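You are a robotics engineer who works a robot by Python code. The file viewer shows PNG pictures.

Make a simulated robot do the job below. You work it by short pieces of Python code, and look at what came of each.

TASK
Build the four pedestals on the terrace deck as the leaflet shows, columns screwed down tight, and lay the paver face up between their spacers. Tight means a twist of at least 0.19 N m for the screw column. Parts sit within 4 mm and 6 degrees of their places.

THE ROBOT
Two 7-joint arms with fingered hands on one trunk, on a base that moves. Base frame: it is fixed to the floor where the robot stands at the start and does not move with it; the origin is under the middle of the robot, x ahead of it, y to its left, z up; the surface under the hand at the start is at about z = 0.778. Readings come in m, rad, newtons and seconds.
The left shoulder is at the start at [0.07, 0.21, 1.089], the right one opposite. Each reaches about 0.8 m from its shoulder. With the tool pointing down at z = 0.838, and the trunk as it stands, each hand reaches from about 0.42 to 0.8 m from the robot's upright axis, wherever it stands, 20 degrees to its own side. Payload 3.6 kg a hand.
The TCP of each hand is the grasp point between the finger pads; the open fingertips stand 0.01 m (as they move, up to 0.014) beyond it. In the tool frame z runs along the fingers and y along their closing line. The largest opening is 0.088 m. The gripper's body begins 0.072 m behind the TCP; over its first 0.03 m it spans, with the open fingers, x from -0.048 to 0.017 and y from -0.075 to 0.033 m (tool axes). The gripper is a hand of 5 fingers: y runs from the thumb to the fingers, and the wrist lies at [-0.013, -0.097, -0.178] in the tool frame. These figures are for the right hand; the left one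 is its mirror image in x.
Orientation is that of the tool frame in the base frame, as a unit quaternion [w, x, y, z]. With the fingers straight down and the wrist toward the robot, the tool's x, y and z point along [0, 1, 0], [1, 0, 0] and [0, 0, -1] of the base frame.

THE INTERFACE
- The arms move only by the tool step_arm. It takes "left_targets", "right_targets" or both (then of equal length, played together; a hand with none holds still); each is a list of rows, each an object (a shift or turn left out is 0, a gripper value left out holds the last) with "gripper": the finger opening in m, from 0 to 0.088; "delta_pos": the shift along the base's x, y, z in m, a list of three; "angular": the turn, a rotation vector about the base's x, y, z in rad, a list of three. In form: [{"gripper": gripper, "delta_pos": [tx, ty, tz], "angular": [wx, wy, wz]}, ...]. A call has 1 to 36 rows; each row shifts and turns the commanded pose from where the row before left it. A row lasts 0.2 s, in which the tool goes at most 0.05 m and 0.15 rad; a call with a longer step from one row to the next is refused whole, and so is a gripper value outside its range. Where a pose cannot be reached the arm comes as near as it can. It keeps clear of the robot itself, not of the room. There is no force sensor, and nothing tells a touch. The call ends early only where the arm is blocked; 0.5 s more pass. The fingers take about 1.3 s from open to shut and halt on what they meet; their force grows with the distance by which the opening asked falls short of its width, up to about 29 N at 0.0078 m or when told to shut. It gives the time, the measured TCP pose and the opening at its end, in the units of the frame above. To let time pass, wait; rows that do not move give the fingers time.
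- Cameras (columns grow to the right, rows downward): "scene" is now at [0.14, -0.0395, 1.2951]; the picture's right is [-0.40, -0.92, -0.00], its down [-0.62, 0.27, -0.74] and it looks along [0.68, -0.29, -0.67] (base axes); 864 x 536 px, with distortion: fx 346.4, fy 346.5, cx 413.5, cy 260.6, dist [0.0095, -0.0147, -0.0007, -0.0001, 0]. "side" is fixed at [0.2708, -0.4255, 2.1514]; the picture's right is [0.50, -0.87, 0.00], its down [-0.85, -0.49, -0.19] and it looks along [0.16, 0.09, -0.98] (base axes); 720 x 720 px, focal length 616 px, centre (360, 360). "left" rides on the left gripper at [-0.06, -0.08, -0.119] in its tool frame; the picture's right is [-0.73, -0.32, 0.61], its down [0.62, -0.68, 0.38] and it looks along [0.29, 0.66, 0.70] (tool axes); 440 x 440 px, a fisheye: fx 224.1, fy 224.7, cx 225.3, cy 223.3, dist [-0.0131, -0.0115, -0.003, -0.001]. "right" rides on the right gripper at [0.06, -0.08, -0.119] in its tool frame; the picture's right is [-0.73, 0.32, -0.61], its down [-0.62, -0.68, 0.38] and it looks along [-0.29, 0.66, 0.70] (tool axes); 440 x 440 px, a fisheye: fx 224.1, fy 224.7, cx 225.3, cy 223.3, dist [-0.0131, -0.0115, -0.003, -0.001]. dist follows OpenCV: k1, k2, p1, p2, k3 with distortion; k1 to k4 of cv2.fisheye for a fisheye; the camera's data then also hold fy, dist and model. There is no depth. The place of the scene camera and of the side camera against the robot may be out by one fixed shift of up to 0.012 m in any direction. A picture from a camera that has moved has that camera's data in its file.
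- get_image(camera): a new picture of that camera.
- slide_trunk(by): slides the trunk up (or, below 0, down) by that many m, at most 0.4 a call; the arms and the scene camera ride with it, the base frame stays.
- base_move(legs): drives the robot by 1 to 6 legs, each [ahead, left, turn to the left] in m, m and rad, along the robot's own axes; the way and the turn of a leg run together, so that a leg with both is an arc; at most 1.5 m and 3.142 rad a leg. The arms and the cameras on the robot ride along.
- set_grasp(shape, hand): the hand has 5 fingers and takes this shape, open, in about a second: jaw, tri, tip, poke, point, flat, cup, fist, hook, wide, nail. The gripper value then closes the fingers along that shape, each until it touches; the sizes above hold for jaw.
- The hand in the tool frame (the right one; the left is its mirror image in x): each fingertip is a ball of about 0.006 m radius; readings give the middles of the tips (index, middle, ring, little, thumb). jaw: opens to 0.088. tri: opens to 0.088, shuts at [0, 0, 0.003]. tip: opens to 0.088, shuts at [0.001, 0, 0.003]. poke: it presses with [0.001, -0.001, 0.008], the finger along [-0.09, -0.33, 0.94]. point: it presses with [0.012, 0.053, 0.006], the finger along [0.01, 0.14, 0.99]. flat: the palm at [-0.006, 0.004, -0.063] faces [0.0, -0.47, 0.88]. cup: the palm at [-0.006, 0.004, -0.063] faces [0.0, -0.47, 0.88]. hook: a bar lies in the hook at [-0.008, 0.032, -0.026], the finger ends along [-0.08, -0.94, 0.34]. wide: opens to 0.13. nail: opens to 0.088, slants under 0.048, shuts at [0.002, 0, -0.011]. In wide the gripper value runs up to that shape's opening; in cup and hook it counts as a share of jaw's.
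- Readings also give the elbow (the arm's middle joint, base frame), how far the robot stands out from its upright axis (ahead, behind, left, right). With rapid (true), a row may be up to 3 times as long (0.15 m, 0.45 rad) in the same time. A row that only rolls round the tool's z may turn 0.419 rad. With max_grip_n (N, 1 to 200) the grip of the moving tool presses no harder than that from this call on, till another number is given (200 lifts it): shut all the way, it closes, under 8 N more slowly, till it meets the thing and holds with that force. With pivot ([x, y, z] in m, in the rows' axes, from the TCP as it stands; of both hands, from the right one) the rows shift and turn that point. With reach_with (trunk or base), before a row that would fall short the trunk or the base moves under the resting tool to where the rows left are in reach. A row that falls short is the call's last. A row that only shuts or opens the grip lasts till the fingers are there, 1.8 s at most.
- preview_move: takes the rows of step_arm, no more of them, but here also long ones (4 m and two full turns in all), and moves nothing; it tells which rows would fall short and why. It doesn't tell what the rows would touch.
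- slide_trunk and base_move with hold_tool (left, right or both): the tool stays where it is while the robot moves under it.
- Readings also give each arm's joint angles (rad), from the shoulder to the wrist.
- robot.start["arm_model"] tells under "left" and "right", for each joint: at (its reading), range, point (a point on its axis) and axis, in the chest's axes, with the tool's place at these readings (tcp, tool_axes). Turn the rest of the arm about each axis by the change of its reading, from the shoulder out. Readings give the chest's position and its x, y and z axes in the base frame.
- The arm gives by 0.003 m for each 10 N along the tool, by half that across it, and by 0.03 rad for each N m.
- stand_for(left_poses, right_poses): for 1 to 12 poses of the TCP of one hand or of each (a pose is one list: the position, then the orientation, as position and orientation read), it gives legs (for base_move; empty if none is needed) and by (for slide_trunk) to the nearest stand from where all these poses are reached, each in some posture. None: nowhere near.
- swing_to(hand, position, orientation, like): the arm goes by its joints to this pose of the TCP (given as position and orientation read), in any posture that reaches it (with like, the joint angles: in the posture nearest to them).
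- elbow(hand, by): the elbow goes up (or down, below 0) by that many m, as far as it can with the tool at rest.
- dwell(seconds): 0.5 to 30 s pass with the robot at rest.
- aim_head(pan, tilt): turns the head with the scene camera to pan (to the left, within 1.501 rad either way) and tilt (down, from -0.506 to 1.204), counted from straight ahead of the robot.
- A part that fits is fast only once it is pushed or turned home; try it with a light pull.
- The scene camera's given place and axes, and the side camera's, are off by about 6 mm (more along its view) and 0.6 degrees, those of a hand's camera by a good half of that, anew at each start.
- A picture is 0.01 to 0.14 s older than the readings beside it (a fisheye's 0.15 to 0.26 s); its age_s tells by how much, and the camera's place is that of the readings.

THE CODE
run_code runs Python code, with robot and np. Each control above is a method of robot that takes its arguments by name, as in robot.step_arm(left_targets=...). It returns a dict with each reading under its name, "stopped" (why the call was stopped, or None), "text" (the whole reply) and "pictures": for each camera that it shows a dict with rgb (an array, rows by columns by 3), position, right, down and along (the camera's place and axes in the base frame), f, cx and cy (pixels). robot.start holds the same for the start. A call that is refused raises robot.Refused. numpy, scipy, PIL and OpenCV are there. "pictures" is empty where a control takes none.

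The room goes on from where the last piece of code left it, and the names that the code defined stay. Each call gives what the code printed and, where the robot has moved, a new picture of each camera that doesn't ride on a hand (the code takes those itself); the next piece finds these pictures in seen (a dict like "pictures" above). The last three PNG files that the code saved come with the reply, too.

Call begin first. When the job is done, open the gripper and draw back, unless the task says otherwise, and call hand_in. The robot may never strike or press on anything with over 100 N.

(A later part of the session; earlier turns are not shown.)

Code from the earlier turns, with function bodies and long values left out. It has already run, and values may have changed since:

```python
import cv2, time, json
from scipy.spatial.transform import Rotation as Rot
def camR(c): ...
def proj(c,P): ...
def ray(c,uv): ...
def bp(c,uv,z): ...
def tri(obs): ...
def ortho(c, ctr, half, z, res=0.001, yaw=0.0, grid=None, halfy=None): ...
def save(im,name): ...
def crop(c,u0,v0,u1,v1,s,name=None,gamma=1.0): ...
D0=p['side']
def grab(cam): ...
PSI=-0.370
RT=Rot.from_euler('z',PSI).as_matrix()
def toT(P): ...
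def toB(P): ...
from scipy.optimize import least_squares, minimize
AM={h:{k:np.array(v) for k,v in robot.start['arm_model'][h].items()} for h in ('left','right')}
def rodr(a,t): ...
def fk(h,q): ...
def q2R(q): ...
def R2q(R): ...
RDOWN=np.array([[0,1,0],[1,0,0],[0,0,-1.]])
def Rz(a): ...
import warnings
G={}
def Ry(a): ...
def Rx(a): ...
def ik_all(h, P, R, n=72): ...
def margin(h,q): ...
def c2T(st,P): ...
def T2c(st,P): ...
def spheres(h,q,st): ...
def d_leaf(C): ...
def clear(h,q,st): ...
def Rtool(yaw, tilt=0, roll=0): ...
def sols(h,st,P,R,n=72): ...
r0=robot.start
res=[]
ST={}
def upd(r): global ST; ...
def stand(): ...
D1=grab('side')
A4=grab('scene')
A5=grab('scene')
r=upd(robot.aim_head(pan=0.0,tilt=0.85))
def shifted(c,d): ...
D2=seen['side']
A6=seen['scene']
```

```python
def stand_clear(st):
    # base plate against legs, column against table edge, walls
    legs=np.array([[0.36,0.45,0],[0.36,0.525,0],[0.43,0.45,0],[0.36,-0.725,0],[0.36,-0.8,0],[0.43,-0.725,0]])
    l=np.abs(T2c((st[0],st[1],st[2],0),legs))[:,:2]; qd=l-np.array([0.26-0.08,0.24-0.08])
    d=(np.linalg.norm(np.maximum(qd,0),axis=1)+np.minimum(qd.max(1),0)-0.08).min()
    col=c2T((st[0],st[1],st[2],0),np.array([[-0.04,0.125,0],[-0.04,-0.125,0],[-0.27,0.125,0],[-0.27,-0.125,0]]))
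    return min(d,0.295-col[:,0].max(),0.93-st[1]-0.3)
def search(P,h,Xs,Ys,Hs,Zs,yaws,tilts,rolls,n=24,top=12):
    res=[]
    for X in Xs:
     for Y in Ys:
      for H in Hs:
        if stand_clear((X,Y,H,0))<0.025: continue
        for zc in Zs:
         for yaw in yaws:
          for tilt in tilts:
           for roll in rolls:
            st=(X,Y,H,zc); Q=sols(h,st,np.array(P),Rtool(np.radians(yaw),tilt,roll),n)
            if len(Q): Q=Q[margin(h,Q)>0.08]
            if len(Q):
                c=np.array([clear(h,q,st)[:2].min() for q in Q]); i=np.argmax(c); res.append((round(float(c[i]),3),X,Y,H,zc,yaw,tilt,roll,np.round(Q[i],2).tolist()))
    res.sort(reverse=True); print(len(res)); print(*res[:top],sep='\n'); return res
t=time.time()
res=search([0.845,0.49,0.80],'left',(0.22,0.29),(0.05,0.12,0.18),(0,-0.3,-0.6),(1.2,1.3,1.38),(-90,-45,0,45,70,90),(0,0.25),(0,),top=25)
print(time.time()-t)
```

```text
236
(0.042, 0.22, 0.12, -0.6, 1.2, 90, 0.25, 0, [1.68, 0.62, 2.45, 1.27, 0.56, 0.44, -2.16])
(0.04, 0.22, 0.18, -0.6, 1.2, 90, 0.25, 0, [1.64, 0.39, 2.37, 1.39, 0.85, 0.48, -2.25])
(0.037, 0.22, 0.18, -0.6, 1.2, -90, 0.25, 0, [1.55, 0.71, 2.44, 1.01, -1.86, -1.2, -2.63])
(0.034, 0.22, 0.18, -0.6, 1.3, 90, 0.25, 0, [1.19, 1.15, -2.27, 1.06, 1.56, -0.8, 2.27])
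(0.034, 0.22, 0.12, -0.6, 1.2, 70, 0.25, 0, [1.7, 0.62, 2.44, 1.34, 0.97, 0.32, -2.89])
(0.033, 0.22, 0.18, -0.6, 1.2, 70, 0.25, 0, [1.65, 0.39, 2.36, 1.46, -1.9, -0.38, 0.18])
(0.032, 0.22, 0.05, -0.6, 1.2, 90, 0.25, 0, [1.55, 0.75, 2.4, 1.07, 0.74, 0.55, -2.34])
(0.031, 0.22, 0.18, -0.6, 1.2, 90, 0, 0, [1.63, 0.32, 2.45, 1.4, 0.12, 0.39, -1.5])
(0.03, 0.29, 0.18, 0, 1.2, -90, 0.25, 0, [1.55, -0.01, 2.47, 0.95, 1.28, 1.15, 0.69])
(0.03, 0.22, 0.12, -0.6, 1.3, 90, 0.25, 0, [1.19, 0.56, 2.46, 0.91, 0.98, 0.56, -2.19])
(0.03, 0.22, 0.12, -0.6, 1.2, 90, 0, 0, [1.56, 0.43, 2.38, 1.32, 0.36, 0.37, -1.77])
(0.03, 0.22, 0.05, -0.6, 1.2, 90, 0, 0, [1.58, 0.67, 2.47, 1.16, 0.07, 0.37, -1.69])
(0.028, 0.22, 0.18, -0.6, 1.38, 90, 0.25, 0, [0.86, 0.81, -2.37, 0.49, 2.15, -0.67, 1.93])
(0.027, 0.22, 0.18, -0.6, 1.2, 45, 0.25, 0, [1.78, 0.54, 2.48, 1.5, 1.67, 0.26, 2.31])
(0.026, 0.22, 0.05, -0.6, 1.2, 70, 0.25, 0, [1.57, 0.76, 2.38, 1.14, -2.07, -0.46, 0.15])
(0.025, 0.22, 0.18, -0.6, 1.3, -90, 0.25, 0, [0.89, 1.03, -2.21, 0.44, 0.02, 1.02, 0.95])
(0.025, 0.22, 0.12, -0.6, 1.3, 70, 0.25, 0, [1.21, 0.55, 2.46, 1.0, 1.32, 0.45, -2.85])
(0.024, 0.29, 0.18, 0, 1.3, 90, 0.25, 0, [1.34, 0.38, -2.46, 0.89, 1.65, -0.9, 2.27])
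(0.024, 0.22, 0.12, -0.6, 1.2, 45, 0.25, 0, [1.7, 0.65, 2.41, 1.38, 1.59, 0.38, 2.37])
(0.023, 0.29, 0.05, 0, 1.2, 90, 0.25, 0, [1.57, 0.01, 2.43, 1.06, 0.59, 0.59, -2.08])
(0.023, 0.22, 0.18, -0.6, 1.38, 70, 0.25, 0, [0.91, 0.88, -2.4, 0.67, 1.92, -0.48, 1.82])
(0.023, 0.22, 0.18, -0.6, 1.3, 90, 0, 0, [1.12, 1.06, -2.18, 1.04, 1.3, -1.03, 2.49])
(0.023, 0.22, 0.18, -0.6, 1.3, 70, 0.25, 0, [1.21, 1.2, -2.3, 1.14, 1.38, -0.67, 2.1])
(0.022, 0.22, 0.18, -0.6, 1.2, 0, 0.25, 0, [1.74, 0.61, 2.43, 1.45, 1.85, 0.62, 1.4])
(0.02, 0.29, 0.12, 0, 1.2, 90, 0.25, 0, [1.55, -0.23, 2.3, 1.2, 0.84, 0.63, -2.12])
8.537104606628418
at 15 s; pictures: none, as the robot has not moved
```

```python
def opt_reach(h,P,x0,maxroll=0.45,maxy=0.1,fixst=None):
    P=np.array(P)
    def parts(x):
        st=tuple(x[:4]); q=x[4:11]; Pc,Rc,_,_=fk(h,q); return st,q,c2T(st,Pc),Rz(st[2])@Rc
    def eq(x): return parts(x)[2]-P
    def ineq(x):
        st,q,Pw,Rw=parts(x); L=spheres(h,q,st); C=L[:,:3]; r=L[:,3]
        return np.concatenate([d_leaf(C)-r-x[11],1.02-C[:,0]-r-x[11],0.93-C[:,1]-r-x[11],(C[:-2,2]-r[:-2]-0.79),[stand_clear(st)-0.035,maxy-Rw[2,1],maxy+Rw[2,1],-Rw[2,2]-np.cos(maxroll)]])
    b=[(-0.1,0.33),(-0.45,0.62),(-1.5,1.5),(1.12,1.39)]+[(a+0.15,c-0.15) for a,c in G[h]['rng']]+[(-0.2,0.2)]
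    b[7]=(0.55,2.3)
    if fixst is not None: b[:3]=[(v,v) for v in fixst[:3]]
    o=minimize(lambda x:-x[11],x0,method='SLSQP',bounds=b,constraints=[dict(type='eq',fun=eq),dict(type='ineq',fun=ineq)],options=dict(maxiter=80))
    ok=np.abs(eq(o.x)).max()<1e-3 and ineq(o.x).min()>-1e-3
    st,q,Pw,Rw=parts(o.x)
    return ok,o.x,Rw
rng=np.random.default_rng(0); out=[]; t=time.time()
while time.time()-t<50:
    h=('left','right')[rng.integers(2)]
    st=(rng.uniform(0.1,0.3),rng.uniform(-0.1,0.6) if h=='left' else rng.uniform(-0.1,0.2),rng.uniform(-1,0) if h=='left' else rng.uniform(0,1.2),rng.uniform(1.12,1.35))
    Q=sols(h,st,np.array([0.845,0.49,0.797]),Rtool(rng.uniform(-2,2)),24)
    if not len(Q): continue
    ok,x,Rw=opt_reach(h,[0.845,0.49,0.797],np.concatenate([st,Q[rng.integers(len(Q))],[0]]))
    if ok: out.append((x[11],h,x,Rw))
out.sort(key=lambda a:-a[0]); last=None
for c,h,x,Rw in out:
    k=(h,np.round(x[:4],1).tolist(),np.round(x[4:7],0).tolist())
    if k!=last: print(round(c,3),h,np.round(x[:4],2),np.round(x[4:11],2),'y',np.round(Rw[:,1],2),'z',np.round(Rw[:,2],2))
    last=k
```

```text
0.054 left [ 0.2   0.22 -0.82  1.14] [-1.    2.2  -0.48  1.31  2.43 -0.87  2.29] y [-0.38  0.92 -0.1 ] z [-0.   -0.11 -0.99]
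0.051 left [ 0.18  0.23 -0.93  1.14] [ 2.05  0.9   2.42  1.29 -0.31  0.75 -1.21] y [-0.3   0.95 -0.1 ] z [-0.04 -0.12 -0.99]
0.051 left [ 0.19  0.22 -0.83  1.14] [ 1.89  0.73  2.42  1.27 -0.    0.82 -1.22] y [-0.46  0.88 -0.1 ] z [ 0.01 -0.11 -0.99]
0.049 left [ 0.21  0.22 -0.71  1.28] [ 1.22  1.05 -2.42  0.87 -1.22  1.06 -0.72] y [-0.37  0.93 -0.1 ] z [-0.03 -0.12 -0.99]
0.037 left [ 0.22  0.21 -0.6   1.14] [1.84 0.74 2.42 1.17 1.13 1.26 0.34] y [-0.13 -0.99 -0.1 ] z [ 0.09  0.09 -0.99]
0.035 left [ 0.22  0.21 -0.64  1.12] [-1.    2.17 -0.57  1.18 -2.51 -1.09 -2.62] y [-0.17 -0.98 -0.1 ] z [ 0.09  0.09 -0.99]
0.02 left [ 0.28  0.18 -0.17  1.12] [ 1.02  1.19 -1.39  1.15  2.47 -0.96 -0.96] y [ 0.74 -0.66  0.1 ] z [-0.22 -0.38 -0.9 ]
0.003 right [0.16 0.22 1.14 1.19] [ 1.52  0.36  2.42  0.95 -1.42 -1.01 -2.13] y [-0.11  0.99 -0.1 ] z [ 0.09 -0.09 -0.99]
-0.029 right [0.16 0.21 1.22 1.21] [ 1.41  0.27  2.42  0.7   0.31  0.91 -1.59] y [ 0.7  -0.71 -0.1 ] z [-0.12  0.02 -0.99]
-0.052 left [ 0.16  0.26 -0.85  1.3 ] [ 0.39  0.12  1.38  1.26 -0.65 -0.76  0.45] y [0.7 0.7 0.1] z [ 0.08  0.06 -0.99]
-0.052 left [ 0.19  0.18 -0.84  1.2 ] [-0.27  0.34  1.09  1.64  0.19 -1.08  0.35] y [0.89 0.44 0.1 ] z [ 0.1   0.02 -0.99]
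-0.052 left [ 0.21 -0.01 -0.72  1.12] [-0.73  0.96  1.17  0.84  1.55 -1.04 -1.  ] y [ 0.95 -0.31  0.05] z [ 0.06  0.04 -1.  ]
-0.052 left [ 0.18  0.13 -0.97  1.18] [ 0.38  0.52  1.92  1.43 -0.03 -1.25 -0.93] y [0.98 0.2  0.07] z [ 0.05  0.08 -1.  ]
-0.052 left [ 0.01  0.58 -0.88  1.12] [ 1.38  0.19  2.02  0.55  0.49  0.83 -1.14] y [0.31 0.95 0.01] z [ 0.41 -0.13 -0.9 ]
-0.052 left [ 0.26  0.19 -0.18  1.25] [ 0.41 -0.24  0.73  1.46 -0.63 -0.95  0.21] y [0.79 0.61 0.05] z [ 0.01  0.07 -1.  ]
-0.052 left [ 0.24  0.2  -0.45  1.28] [ 0.51 -0.03  1.36  1.42  0.11 -1.2  -1.29] y [ 0.96 -0.27  0.03] z [ 0.05  0.06 -1.  ]
-0.062 left [ 0.02  0.6  -0.78  1.13] [ 1.26  0.91 -1.7   0.99  0.69 -0.67  1.93] y [0.94 0.33 0.1 ] z [ 0.23 -0.37 -0.9 ]
at 15 s; pictures: none, as the robot has not moved
```

```python
RINGS={'FL':(0.698,0.024),'FR':(0.699,-0.279),'NL':(0.395,0.022),'NR':(0.396,-0.281)}
def yawrange(h,st,P,m=0.1):
    ok=[y for y in range(-180,181,10) if (lambda Q:len(Q) and ((margin(h,Q)>m)&(Q[:,3]>0.35)&(Q[:,1]>0.0)).any())(sols(h,st,np.array(P),Rtool(np.radians(y)),36))]
    s=[];a=None
    for y in ok:
        if a is None or y!=b+10:
            if a is not None: s.append((a,b))
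            a=y
        b=y
    if a is not None: s.append((a,b))
    return s
for st in [(0.0,-0.13,0,1.15),(0.08,-0.13,0,1.15),(0.08,-0.13,0,1.25),(0.16,-0.13,0,1.2),(0.16,-0.13,0,1.3)]:
    print(st)
    for k,v in RINGS.items(): print('  ',k,'R',yawrange('right',st,(*v,0.85)),'L',yawrange('left',st,(*v,0.85)))
```

```text
(0.0, -0.13, 0, 1.15)
   FL R [] L [(-50, 50)]
   FR R [(-50, 50)] L []
   NL R [(30, 130)] L [(-170, -20), (170, 170)]
   NR R [(-170, -170), (20, 170)] L [(-130, -30)]
(0.08, -0.13, 0, 1.15)
   FL R [] L [(-100, 70)]
   FR R [(-70, 100)] L []
   NL R [(50, 140)] L [(-180, -80), (100, 120), (140, 180)]
   NR R [(-180, -140), (-120, -100), (80, 180)] L [(-140, -50)]
(0.08, -0.13, 0, 1.25)
   FL R [] L [(-80, 70)]
   FR R [(-70, 80)] L []
   NL R [(40, 130)] L [(-180, 10), (130, 180)]
   NR R [(-180, -130), (-10, 180)] L [(-130, -40)]
(0.16, -0.13, 0, 1.2)
   FL R [(50, 60)] L [(-130, 60)]
   FR R [(-60, 130)] L [(-60, -40)]
   NL R [(60, 140)] L [(-180, -110), (100, 180)]
   NR R [(-180, -100), (110, 180)] L [(-140, -60)]
(0.16, -0.13, 0, 1.3)
   FL R [] L [(-120, 70)]
   FR R [(-70, 120)] L []
   NL R [(30, 140)] L [(-180, 30), (120, 180)]
   NR R [(-180, -120), (-30, 180)] L [(-140, -30)]
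at 15 s; pictures: none, as the robot has not moved
```

```python
CMD={}
def pose(h): return toT(np.array(ST[h+'_position'])), RT.T@q2R(ST[h+'_orientation'])
def joints(h): return np.array(ST[h+'_joint angles'])
def sync(*hs):
    for h in hs or ('left','right'): CMD[h]=pose(h)
def ypr(R):
    e=Rot.from_matrix(R@RDOWN.T).as_euler('ZYX'); return np.degrees(e)
def show(*hs):
    for h in hs or ('left','right'):
        P,R=pose(h); e=P-CMD[h][0]; ea=Rot.from_matrix(R@CMD[h][1].T).as_rotvec()
        print(h[0].upper(),np.round(P,4),'ypr',np.round(ypr(R),1),'w',ST[h+'_grip_width'],'err mm',np.round(e*1000,1),'mrad',np.round(ea*1000).astype(int),'q',np.round(joints(h),2),'clr',np.round(clear(h,joints(h),stand()),3))
def mkrows(h,way,step,astep,n=None):
    P0,R0=CMD[h]; rows=[]; poses=[]
    for P,R in way:
        P=P0 if P is None else np.array(P,float); R=R0 if R is None else R
        rv=Rot.from_matrix(R@R0.T).as_rotvec(); d=P-P0
        k=n or max(1,int(np.ceil(max(np.linalg.norm(d)/step,np.linalg.norm(rv)/astep)-1e-6)))
        for i in range(k):
            rows.append(dict(delta_pos=[float(v) for v in toB(d/k)],angular=[float(v) for v in toB(rv/k)]))
            poses.append((P0+d*(i+1)/k,Rot.from_rotvec(rv*(i+1)/k).as_matrix()@R0))
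        P0,R0=P,R
    return rows,poses
class Halt(Exception): pass
def path(h,way,grip=None,step=0.03,astep=0.1,quiet=False,strict=True,**kw):
    rows,poses=mkrows(h,way,step,astep)
    if grip is not None: rows[0]['gripper']=float(grip)
    for i in range(0,len(rows),36):
        r=upd(robot.step_arm(**{h+'_targets':rows[i:i+36]},**kw))
        if r['stopped']:
            print(r['text'][:600]); sync(h)
            if strict: raise Halt(r['stopped'])
            return r
        CMD[h]=poses[min(i+36,len(rows))-1]
    if not quiet: show(h)
    return r
def move(h,P=None,R=None,**kw): return path(h,[(P,R)],**kw)
def rel(h,d,dyaw=0,**kw): return move(h,CMD[h][0]+np.array(d,float),Rz(dyaw)@CMD[h][1],**kw)
def grip(h,w,N=None,quiet=False):
    kw={} if N is None else dict(max_grip_n=N)
    r=upd(robot.step_arm(**{h+'_targets':[dict(gripper=float(w))]},**kw))
    if not quiet: show(h)
    return r
def prev(h,way,step=0.05,astep=0.15):
    rows,_=mkrows(h,way,step,astep); r=robot.preview_move(**{h+'_targets':rows[:36]}); return r
def drive(X,Y,H=0.0,**kw):
    st=stand(); d=Rz(st[2]).T@np.array([X-st[0],Y-st[1],0])
    legs=[]
    if np.hypot(d[0],d[1])>0.002: legs.append([float(d[0]),float(d[1]),0.0])
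    if abs(H-st[2])>0.004: legs.append([0.0,0.0,float(H-st[2])])
    if legs: upd(robot.base_move(legs=legs,**kw))
    sync(); print('stand',np.round(stand(),4),'odo',ST['robot x, y, heading'])
def trunk(z,**kw):
    upd(robot.slide_trunk(by=float(z-stand()[3]),**kw)); sync(); print('stand',np.round(stand(),4))
def head(pan,tilt): upd(robot.aim_head(pan=float(pan),tilt=float(tilt)))
sync(); drive(0.08,-0.13); trunk(1.25); show()
print(prev('right',[((0.5,-0.33,1.0),Rtool(0.3))])['text'])
r=move('right',(0.5,-0.33,1.0),Rtool(0.3)); print(r['pictures'].keys())
```

```text
stand [ 0.079  -0.1284  0.0003  1.2862] odo [0.0269, -0.1472, -0.371]
stand [ 0.0784 -0.1281  0.0003  1.254 ]
L [ 0.5939 -0.137   1.3383] ypr [0.  0.1 0.2] w 0.0879 err mm [0. 0. 0.] mrad [0 0 0] q [ 2.38  0.25 -1.79  1.47  1.74 -1.41  1.18] clr [0.403 0.359 0.505]
R [ 0.4159 -0.545   1.1561] ypr [0.  0.2 0.1] w 0.0877 err mm [0. 0. 0.] mrad [0 0 0] q [-1.05  1.17  1.52  2.33  1.49 -1.41  0.36] clr [0.719 0.537 0.407]
every row is in reach
right fingertips at the last pose, as now bent (base frame): [[0.396, -0.485, 0.998], [0.396, -0.499, 0.997], [0.395, -0.513, 1.0], [0.392, -0.526, 1.016], [0.297, -0.483, 0.999]]
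R [ 0.5005 -0.3312  0.9986] ypr [17.1 -0.1 -0.4] w 0.0876 err mm [ 0.5 -1.2 -1.4] mrad [-6 -4 -2] q [-0.94  2.1   0.55  2.39  0.67 -0.78  1.42] clr [0.455 0.453 0.25 ]
dict_keys([])
at 21 s; pictures: scene, side
```

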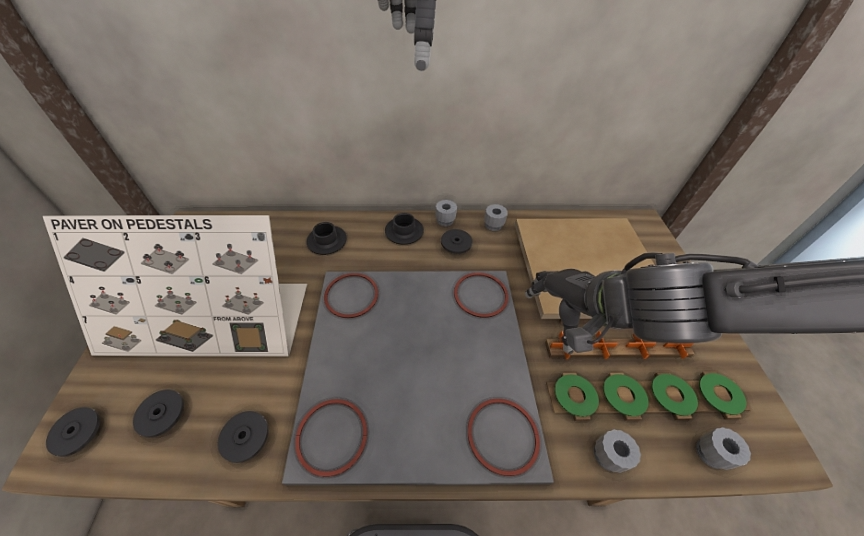

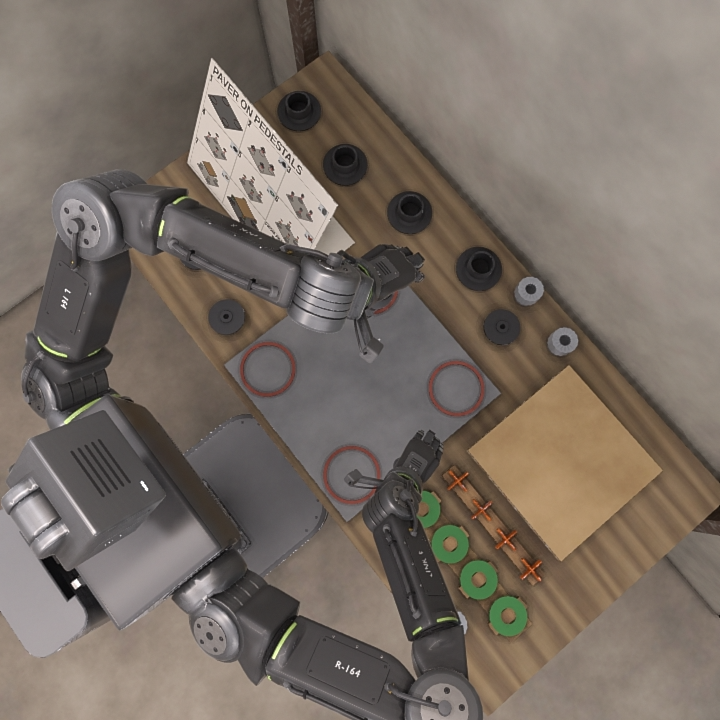

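```python
SHOTS=[]
def snap(cam,keep=False):
    r=upd(robot.get_image(camera=cam)); c=dict(r['pictures'][cam]); c['name']=cam; c['st']=stand()
    if cam in('left','right'): c['pose']=pose(cam); c['w']=ST[cam+'_grip_width']
    if keep: SHOTS.append(c)
    return c
def wait(s=0.5): upd(robot.dwell(seconds=s))
def tile(ims,cols):
    hh=max(i.shape[0] for i in ims); ww=max(i.shape[1] for i in ims)
    ims=[np.pad(i,((0,hh-i.shape[0]),(0,ww-i.shape[1]),(0,0))) for i in ims]
    while len(ims)%cols: ims.append(np.zeros_like(ims[0]))
    return np.vstack([np.hstack(ims[i:i+cols]) for i in range(0,len(ims),cols)])
wait(); show('right'); print(robot.get_image(camera='right').keys())
ims=[snap('right',True)['rgb']]
for P,y in [((0.47,-0.35,0.88),0.3),((0.45,-0.27,0.92),1.2),((0.6,-0.25,0.9),0.9),((0.72,-0.36,0.88),0.0),((0.68,-0.3,0.92),-0.5),((0.55,-0.3,1.0),0.7)]:
    move('right',P,Rtool(y)); wait(); ims.append(snap('right',True)['rgb']); show('right')
move('right',(0.45,-0.55,1.05),Rtool(0.7))
save(tile(ims,4),'h.png')
```

```text
R [ 0.5006 -0.3308  0.9981] ypr [17.2 -0.3 -0.4] w 0.0876 err mm [ 0.6 -0.8 -1.9] mrad [-5 -6  1] q [-0.95  2.1   0.55  2.39  0.67 -0.78  1.42] clr [0.454 0.452 0.249]
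dict_keys(['stopped', 'text', 'taken', 'pictures'])
R [ 0.4705 -0.3525  0.8797] ypr [17.1 -0.3 -0.2] w 0.0876 err mm [ 0.5 -2.5 -0.3] mrad [-3 -5 -2] q [-1.15  2.56  0.11  2.27 -0.22 -0.79  2.45] clr [0.467 0.48  0.13 ]
R [ 0.4708 -0.3522  0.8795] ypr [17.2 -0.2 -0.3] w 0.0876 err mm [ 0.8 -2.2 -0.5] mrad [-4 -5  1] q [-1.15  2.56  0.11  2.27 -0.22 -0.79  2.45] clr [0.467 0.481 0.129]
R [ 0.4506 -0.2682  0.9206] ypr [68.9 -0.3 -0.1] w 0.0876 err mm [0.6 1.8 0.6] mrad [ 4 -4  2] q [-1.08  2.48  0.31  2.22 -0.44 -0.16  1.92] clr [0.372 0.516 0.17 ]
R [ 0.4504 -0.2682  0.9206] ypr [68.9 -0.3 -0.1] w 0.0876 err mm [0.4 1.8 0.6] mrad [ 4 -4  2] q [-1.08  2.48  0.31  2.22 -0.44 -0.16  1.92] clr [0.372 0.516 0.171]
R [ 0.5175 -0.2601  0.9124] ypr [61.2 -0.4 -0.3] w 0.0876 err mm [-82.5 -10.1  12.4] mrad [  3  -9 169] q [-1.16  2.56  0.4   2.01 -0.47 -0.12  2.14] clr [0.347 0.444 0.163]
R [ 0.5176 -0.2604  0.912 ] ypr [61.2 -0.4 -0.3] w 0.0876 err mm [-82.4 -10.4  12. ] mrad [  3  -9 169] q [-1.16  2.56  0.4   2.01 -0.47 -0.12  2.13] clr [0.347 0.444 0.162]
R [ 0.5751 -0.3158  0.9042] ypr [35.3 -0.1  0.1] w 0.0876 err mm [-144.9   44.2   24.2] mrad [  2  -1 615] q [-1.16  2.56  0.34  1.9  -0.13 -0.26  2.16] clr [0.409 0.377 0.155]
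R [ 0.5752 -0.3161  0.9038] ypr [35.3 -0.1  0.1] w 0.0876 err mm [-144.8   43.9   23.8] mrad [  2  -1 617] q [-1.17  2.56  0.34  1.9  -0.13 -0.26  2.16] clr [0.408 0.377 0.154]
R [ 0.5464 -0.2724  0.9345] ypr [14.2 -0.1  0.2] w 0.0876 err mm [-133.6   27.6   14.5] mrad [  4  -2 748] q [-1.15  2.56  0.53  2.15  0.44 -0.72  1.97] clr [0.385 0.405 0.185]
R [ 0.5463 -0.2723  0.9345] ypr [14.3 -0.1  0.2] w 0.0876 err mm [-133.7   27.7   14.5] mrad [  4  -2 750] q [-1.15  2.56  0.53  2.15  0.44 -0.72  1.97] clr [0.385 0.405 0.185]
R [ 0.4151 -0.2738  1.0165] ypr [83.1 -0.1 -0.1] w 0.0876 err mm [-134.9   26.2   16.5] mrad [  1  -2 750] q [-0.67  2.48  0.18  2.38  0.1   0.16  1.34] clr [0.41  0.542 0.264]
R [ 0.4152 -0.2735  1.0161] ypr [83.  -0.3 -0.1] w 0.0876 err mm [-134.8   26.5   16.1] mrad [  3  -3 748] q [-0.67  2.48  0.18  2.38  0.1   0.16  1.34] clr [0.409 0.543 0.264]
R [ 0.3148 -0.5231  1.0661] ypr [83.  -0.3 -0.2] w 0.0876 err mm [-135.2   26.9   16.1] mrad [  3  -5 748] q [ 0.19  2.39 -0.97  2.18 -0.15  0.93  0.91] clr [0.682 0.644 0.315]
at 39 s; pictures: scene, side, h.png
```

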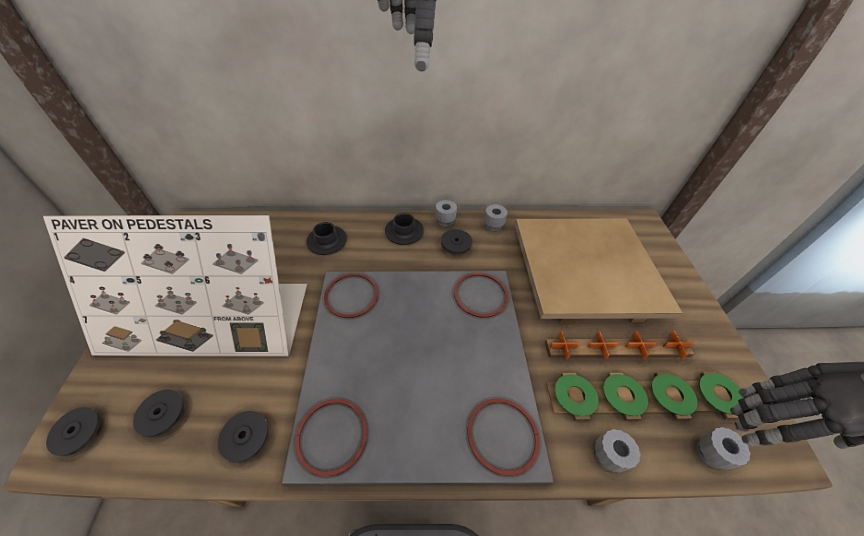

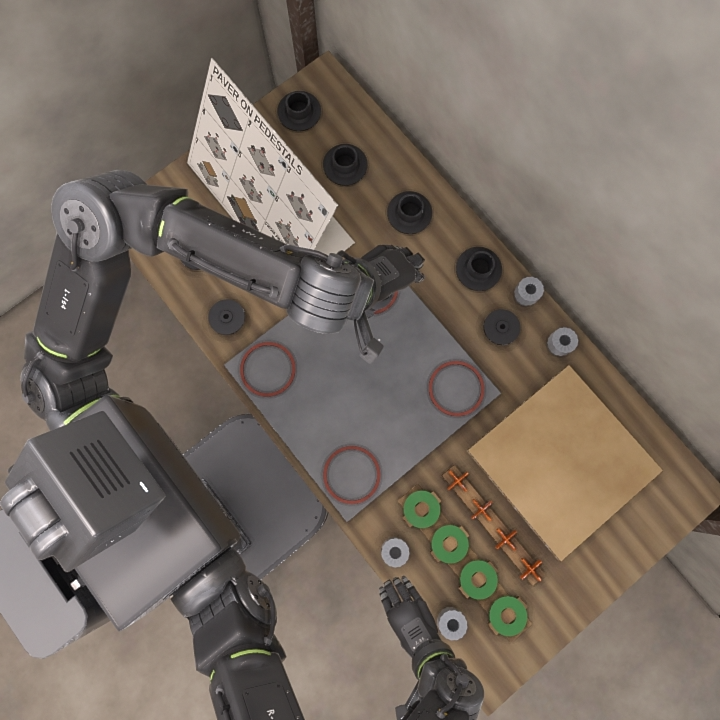

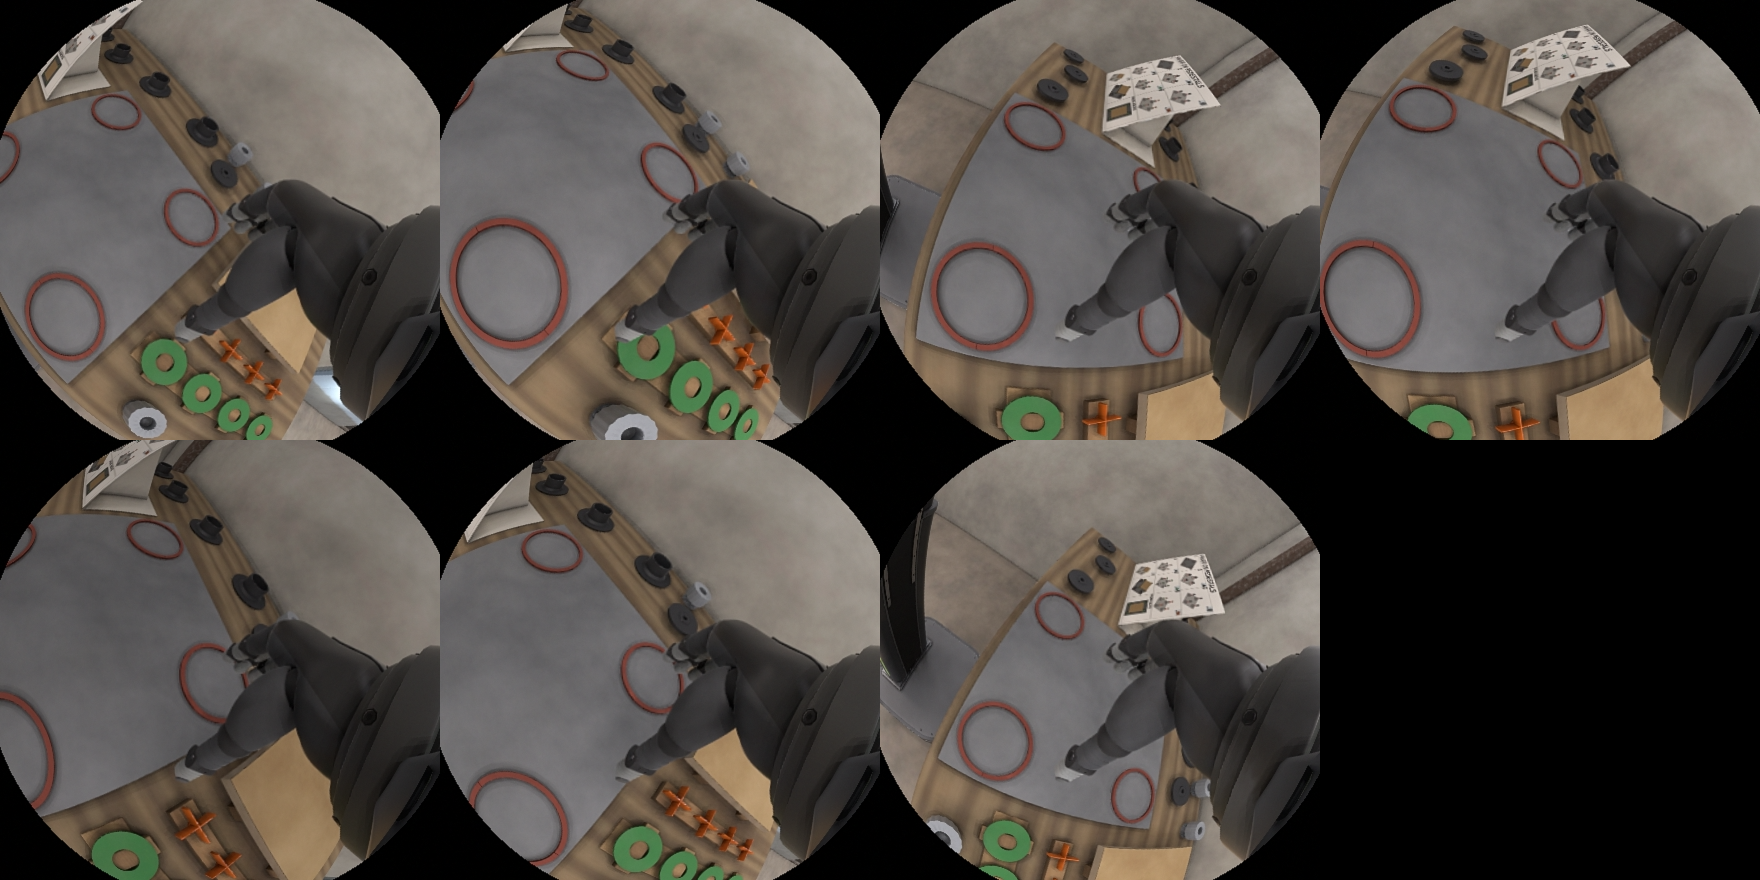

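```python
def path(h,way,grip=None,step=0.03,astep=0.1,quiet=False,strict=True,check=True,tol=0.008,**kw):
    rows,poses=mkrows(h,way,step,astep)
    if grip is not None: rows[0]['gripper']=float(grip)
    for i in range(0,len(rows),36):
        if check:
            pv=robot.preview_move(**{h+'_targets':rows[i:i+36]})
            if not pv['text'].startswith('every row is in reach'):
                print('PREVIEW:',pv['text'][:900]); raise Halt('preview')
        r=upd(robot.step_arm(**{h+'_targets':rows[i:i+36]},**kw))
        CMD[h]=poses[min(i+36,len(rows))-1]
        P,R=pose(h); e=np.linalg.norm(P-CMD[h][0]); ea=Rot.from_matrix(R@CMD[h][1].T).magnitude()
        if r['stopped'] or e>tol or ea>0.06:
            show(h); print('OFF:',[l for l in r['text'].split('\n') if ':' not in l[:32] or 'short' in l]); sync(h)
            if strict: raise Halt(r['stopped'])
            return r
    if not quiet: show(h)
    return r
def fam(h,st,P,R,n=24,m=0.1):
    Q=sols(h,st,np.array(P),R,n); Q=Q[margin(h,Q)>m]
    for q in Q:
        pts=fk(h,q)[2]; print(np.round(q,2),'m',round(margin(h,q),2),'elbow',np.round(c2T(st,pts[3]),2),'clr',np.round(clear(h,q,st),3))
sync()
print('FR'); fam('right',stand(),(0.699,-0.279,0.86),Rtool(0.5))
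print('NR'); fam('right',stand(),(0.396,-0.281,0.86),Rtool(1.2))
```

```text
FR
[ 0.54  0.    0.    1.26  0.31 -1.23 -0.52] m 0.19 elbow [ 0.33 -0.34  1.  ] clr [0.377 0.252 0.109]
[ 0.55 -0.15  0.22  1.26  0.15 -1.26 -0.68] m 0.15 elbow [ 0.33 -0.3   1.01] clr [0.377 0.252 0.109]
[ 0.6  -0.29  0.44  1.26 -0.01 -1.27 -0.85] m 0.11 elbow [ 0.34 -0.26  1.02] clr [0.376 0.252 0.109]
[ 1.61  0.42 -2.46  1.26  1.35 -0.16  0.73] m 0.11 elbow [ 0.44 -0.44  1.24] clr [0.377 0.251 0.11 ]
[ 1.48  0.52 -2.19  1.26  1.3  -0.32  0.57] m 0.38 elbow [ 0.42 -0.47  1.21] clr [0.377 0.251 0.109]
[ 1.33  0.59 -1.89  1.26  1.21 -0.46  0.44] m 0.68 elbow [ 0.41 -0.48  1.18] clr [0.377 0.252 0.109]
[ 1.15  0.61 -1.57  1.26  1.11 -0.61  0.32] m 0.8 elbow [ 0.39 -0.49  1.14] clr [0.377 0.252 0.109]
[ 0.97  0.59 -1.25  1.26  0.99 -0.75  0.19] m 0.67 elbow [ 0.38 -0.48  1.1 ] clr [0.377 0.252 0.109]
[ 0.81  0.52 -0.96  1.26  0.87 -0.87  0.06] m 0.54 elbow [ 0.36 -0.47  1.07] clr [0.377 0.252 0.109]
[ 0.69  0.42 -0.69  1.26  0.75 -0.99 -0.07] m 0.43 elbow [ 0.35 -0.44  1.04] clr [0.377 0.252 0.109]
[ 0.6   0.29 -0.44  1.26  0.61 -1.09 -0.21] m 0.33 elbow [ 0.34 -0.41  1.02] clr [0.377 0.252 0.109]
[ 0.55  0.15 -0.22  1.26  0.46 -1.17 -0.36] m 0.25 elbow [ 0.33 -0.38  1.01] clr [0.377 0.252 0.109]
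[ 1.61  0.42 -2.46  1.26 -1.79  0.16 -2.41] m 0.11 elbow [ 0.44 -0.44  1.24] clr [0.377 0.251 0.11 ]
[ 1.48  0.52 -2.19  1.26 -1.84  0.32 -2.57] m 0.38 elbow [ 0.42 -0.47  1.21] clr [0.377 0.252 0.109]
[ 1.33  0.59 -1.89  1.26 -1.93  0.46 -2.7 ] m 0.3 elbow [ 0.41 -0.48  1.18] clr [0.377 0.252 0.109]
[ 1.15  0.61 -1.57  1.26 -2.03  0.61 -2.82] m 0.18 elbow [ 0.39 -0.49  1.14] clr [0.377 0.252 0.109]
[ 0.55  0.15 -0.22  1.26 -2.68  1.17  2.78] m 0.18 elbow [ 0.33 -0.38  1.01] clr [0.377 0.252 0.109]
NR
[ 1.35  1.14 -2.18  2.24  0.73 -0.4   0.27] m 0.27 elbow [ 0.29 -0.61  1.2 ] clr [0.391 0.569 0.109]
[ 0.77  1.2  -1.52  2.24  0.93 -0.58 -0.07] m 0.27 elbow [ 0.24 -0.61  1.15] clr [0.391 0.569 0.109]
[ 0.22  1.12 -0.89  2.24  1.   -0.78 -0.29] m 0.27 elbow [ 0.2 -0.6  1.1] clr [0.391 0.569 0.109]
[-0.07  0.94 -0.52  2.24  1.   -0.98 -0.46] m 0.27 elbow [ 0.16 -0.58  1.06] clr [0.391 0.569 0.109]
[-0.2   0.73 -0.29  2.24  0.97 -1.19 -0.61] m 0.23 elbow [ 0.13 -0.54  1.02] clr [0.391 0.569 0.109]
[ 1.35  1.14 -2.18  2.24 -2.41  0.4  -2.87] m 0.13 elbow [ 0.29 -0.61  1.2 ] clr [0.391 0.569 0.109]
[ 0.22  1.12 -0.89  2.24 -2.15  0.78  2.85] m 0.15 elbow [ 0.2 -0.6  1.1] clr [0.391 0.569 0.109]
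[-0.07  0.94 -0.52  2.24 -2.14  0.98  2.68] m 0.27 elbow [ 0.16 -0.58  1.06] clr [0.391 0.569 0.109]
[-0.2   0.73 -0.29  2.24 -2.17  1.19  2.53] m 0.23 elbow [ 0.13 -0.54  1.02] clr [0.391 0.569 0.109]
at 39 s; pictures: none, as the robot has not moved
```

```python
def swing(h,P,R,like=None):
    kw={} if like is None else dict(like=[float(v) for v in like])
    r=upd(robot.swing_to(hand=h,position=[float(v) for v in toB(P)],orientation=R2q(RT@R),**kw)); CMD[h]=(np.array(P,float),R); show(h)
    if np.linalg.norm(pose(h)[0]-CMD[h][0])>0.008: sync(h); raise Halt('swing')
    return r
QR=np.array([0.8,1.0,-1.4,1.9,1.0,-0.8,0.0]); QL=QR.copy()
swing('right',(0.48,-0.42,1.06),Rtool(0.7),QR)
ims=[]
for P,y in [((0.6,-0.25,0.9),0.9),((0.72,-0.36,0.88),0.0),((0.68,-0.3,0.92),-0.4),((0.72,-0.28,0.85),1.0),((0.55,-0.3,1.0),0.7)]:
    move('right',P,Rtool(y)); wait(); ims.append(snap('right',True)['rgb'])
move('right',(0.45,-0.6,1.08),Rtool(0.7))
save(tile(ims,3),'h.png')
print('left'); fam('left',stand(),(0.5,0.08,1.12),Rtool(-0.7))
```

```text
R [ 0.4798 -0.4204  1.0604] ypr [40.3  0.1 -0.1] w 0.0877 err mm [-0.2 -0.4  0.4] mrad [-2  0  4] q [ 0.85  1.62 -0.9   2.26  1.61 -0.86 -0.07] clr [0.538 0.475 0.311]
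R [ 0.5984 -0.2483  0.8991] ypr [51.5  0.   0. ] w 0.0877 err mm [-1.6  1.7 -0.9] mrad [ 0  0 -2] q [ 0.9   0.78 -1.2   1.72  1.12 -0.86 -0.05] clr [0.328 0.36  0.149]
R [ 0.7207 -0.3607  0.8805] ypr [0.  0.2 0.4] w 0.0877 err mm [ 0.7 -0.7  0.5] mrad [7 3 0] q [ 0.89  0.64 -1.04  1.3   0.65 -0.95  0.67] clr [0.402 0.233 0.13 ]
R [ 0.6803 -0.2994  0.9205] ypr [-23.2  -0.1   0.2] w 0.0877 err mm [0.3 0.6 0.5] mrad [ 3 -3 -4] q [ 0.97  0.57 -1.18  1.56  0.45 -1.41  1.33] clr [0.318 0.28  0.17 ]
R [ 0.7207 -0.2795  0.8505] ypr [57.2 -0.3  0. ] w 0.0877 err mm [0.7 0.5 0.5] mrad [ 4 -2 -2] q [ 1.04  0.42 -1.2   0.79  1.64 -0.85 -0.91] clr [0.358 0.24  0.1  ]
R [ 0.5489 -0.3021  0.999 ] ypr [40.3  0.1 -0.1] w 0.0877 err mm [-1.1 -2.1 -1. ] mrad [-2  0  4] q [ 1.07  1.1  -1.24  2.12  1.12 -0.96  0.33] clr [0.4   0.405 0.249]
R [ 0.4501 -0.5976  1.0832] ypr [39.8 -0.2 -0. ] w 0.0877 err mm [0.1 2.4 3.2] mrad [ 1 -2 -5] q [ 1.14  1.87 -1.22  1.85  2.15 -1.   -0.86] clr [0.718 0.504 0.332]
left
[ 1.13  1.28 -0.9   2.3   1.46 -1.22  0.3 ] m 0.19 elbow [0.26 0.37 1.22] clr [0.18  0.453 0.369]
[ 2.02  1.32 -1.88  2.3   1.55 -0.98  0.32] m 0.21 elbow [0.24 0.37 1.29] clr [0.18  0.453 0.369]
[ 1.13  1.28 -0.9   2.3  -1.68  1.22 -2.84] m 0.16 elbow [0.26 0.37 1.22] clr [0.18  0.453 0.369]
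[ 2.02  1.32 -1.88  2.3  -1.6   0.98 -2.82] m 0.18 elbow [0.24 0.37 1.29] clr [0.18  0.453 0.369]
[-0.53  1.97  0.58  2.3   1.65 -0.73  0.31] m 0.21 elbow [0.24 0.36 1.35] clr [0.18  0.453 0.369]
[-0.33  2.18  0.28  2.3   1.8  -0.49  0.25] m 0.21 elbow [0.23 0.33 1.41] clr [0.18  0.453 0.369]
[-0.26  2.41  0.11  2.3   2.13 -0.27 -0.01] m 0.16 elbow [0.23 0.29 1.46] clr [0.18  0.453 0.369]
[-0.53  1.97  0.58  2.3  -1.49  0.73 -2.83] m 0.17 elbow [0.24 0.36 1.35] clr [0.18  0.453 0.369]
[-0.33  2.18  0.28  2.3  -1.34  0.49 -2.9 ] m 0.11 elbow [0.23 0.33 1.41] clr [0.18  0.453 0.369]
at 59 s; pictures: scene, side, h.png
```

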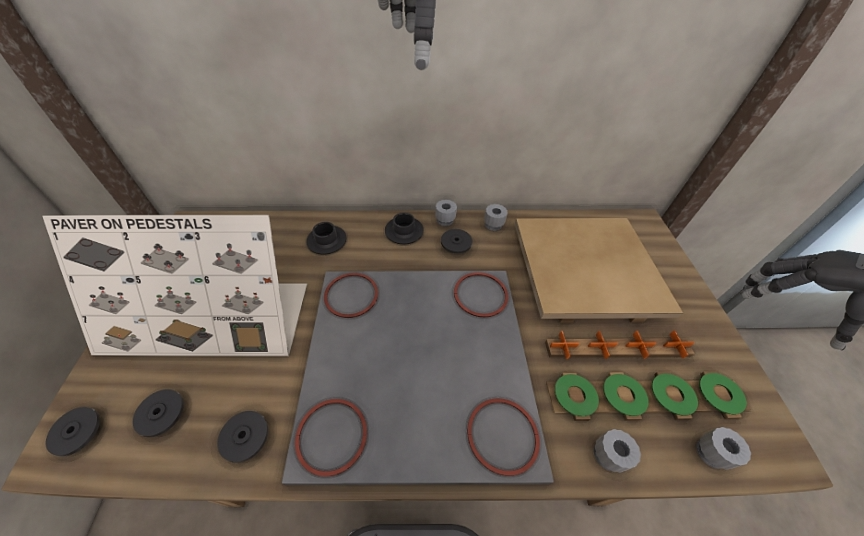

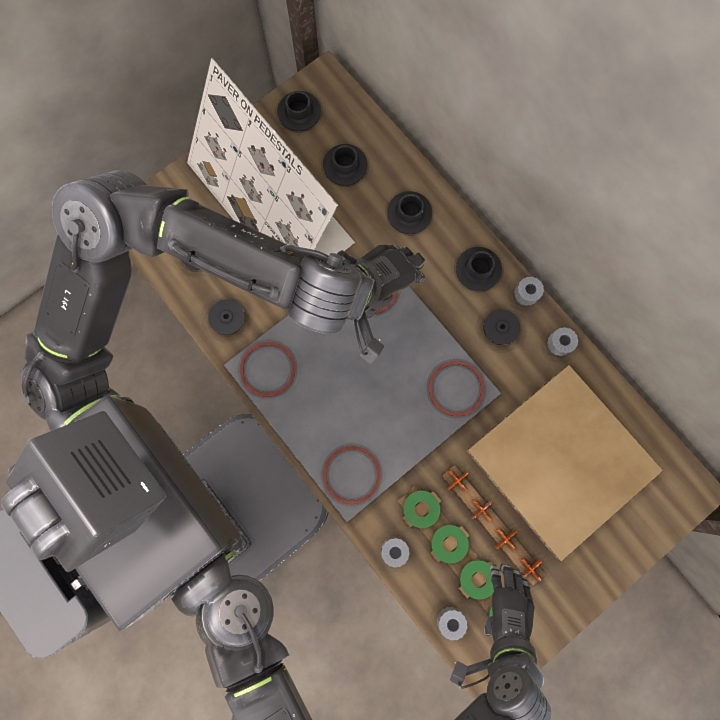

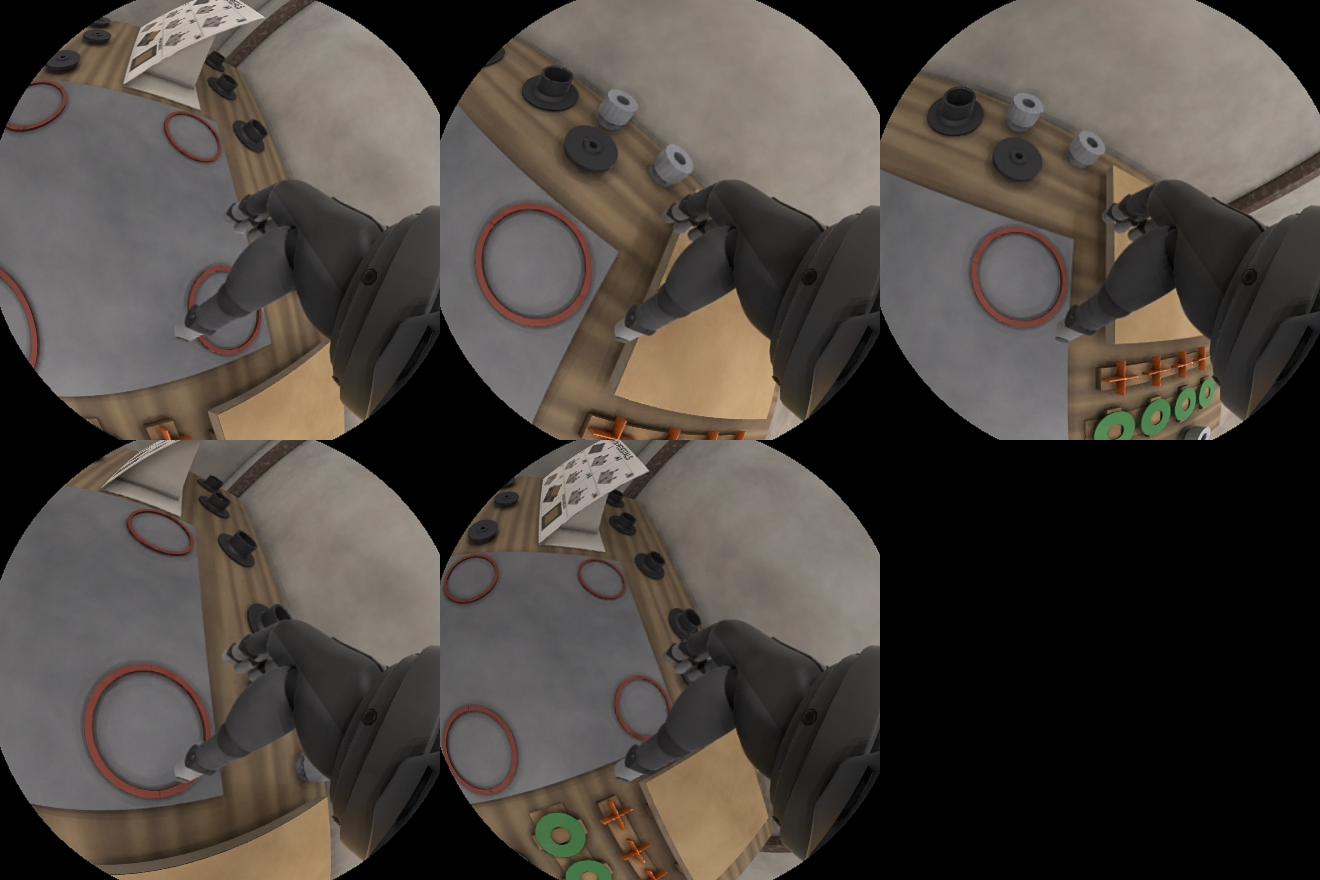

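```python
def simpath(h,poses,st=None,q=None,verbose=False):
    st=st or stand(); q=joints(h) if q is None else np.array(q); cm=np.full(3,9.); mm=9
    for P,R in poses:
        Q=sols(h,st,P,R,180)
        if not len(Q): return None
        d=np.abs(Q-q); i=np.argmin((d**2).sum(1)); 
        if d[i].max()>0.6 and verbose: print('jump',np.round(Q[i]-q,2))
        q=Q[i]; c=clear(h,q,st); cm=np.minimum(cm,c); mm=min(mm,margin(h,q))
        if verbose: print(np.round(P,3),np.round(q,2),np.round(c,3))
    return cm,mm,q
def go(h,way,minclr=0.025,**kw):
    _,poses=mkrows(h,way,0.03,0.1); s=simpath(h,poses)
    if s is not None and s[0][:2].min()<minclr: print('SIM clearance',s); raise Halt('clearance')
    return path(h,way,**kw)
sync('left')
go('left',[((0.55,-0.05,1.12),Rtool(-0.7))])
ims=[]
for P,y in [((0.55,-0.05,0.98),-0.6),((0.46,0.04,0.9),-0.8),((0.44,0.0,0.92),-1.3),((0.56,-0.1,0.88),-0.7),((0.7,-0.03,0.9),-0.1),((0.66,-0.05,0.95),0.4)]:
    try: go('left',[(P,Rtool(y))]); wait(); ims.append(snap('left',True)['rgb'])
    except Halt as e: print('halt',e)
save(tile(ims,3),'h.png')
```

```text
L [ 0.5469 -0.0498  1.1195] ypr [-40.    0.   -0.1] w 0.0879 err mm [-3.1  0.2 -0.5] mrad [-1  2  2] q [ 2.13  0.78 -2.05  2.13  1.44 -0.78  0.75] clr [0.227 0.407 0.368]
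L [ 0.5486 -0.0488  0.9784] ypr [-34.5   0.1  -0.3] w 0.0879 err mm [-1.4  1.2 -1.6] mrad [-4  5 -2] q [ 1.76  0.72 -2.14  2.1   0.81 -0.73  1.18] clr [0.174 0.404 0.227]
L [0.4576 0.0411 0.8998] ypr [-45.7  -0.1  -0.1] w 0.0879 err mm [-2.4  1.1 -0.2] mrad [-3  1  2] q [ 1.52  1.14 -2.19  2.27  0.56 -0.56  0.83] clr [0.141 0.498 0.149]
L [0.4365 0.002  0.9211] ypr [-74.2  -0.2  -0.1] w 0.0879 err mm [-3.5  2.   1.1] mrad [-4  1  5] q [ 1.57  1.04 -2.17  2.22  1.21 -0.46 -0.04] clr [0.195 0.528 0.171]
L [ 0.5556 -0.0975  0.8803] ypr [-40.1   0.1  -0.6] w 0.0879 err mm [-4.4  2.5  0.3] mrad [-6  8  0] q [ 1.21  0.61 -1.77  1.84  0.65 -0.78  0.9 ] clr [0.187 0.398 0.13 ]
L [ 0.6972 -0.0284  0.9   ] ypr [-5.6  0.1 -0.4] w 0.0879 err mm [-2.8  1.6  0. ] mrad [-6  2  2] q [ 1.23  0.5  -1.62  1.4   0.72 -0.94  1.11] clr [0.104 0.255 0.15 ]
L [ 0.6567 -0.0473  0.9499] ypr [23.  -0.2 -0.1] w 0.0879 err mm [-3.3  2.7 -0.1] mrad [ 0 -4  1] q [ 1.4   0.42 -1.74  1.6   0.74 -1.41  1.74] clr [0.125 0.305 0.201]
at 75 s; pictures: scene, side, h.png
```

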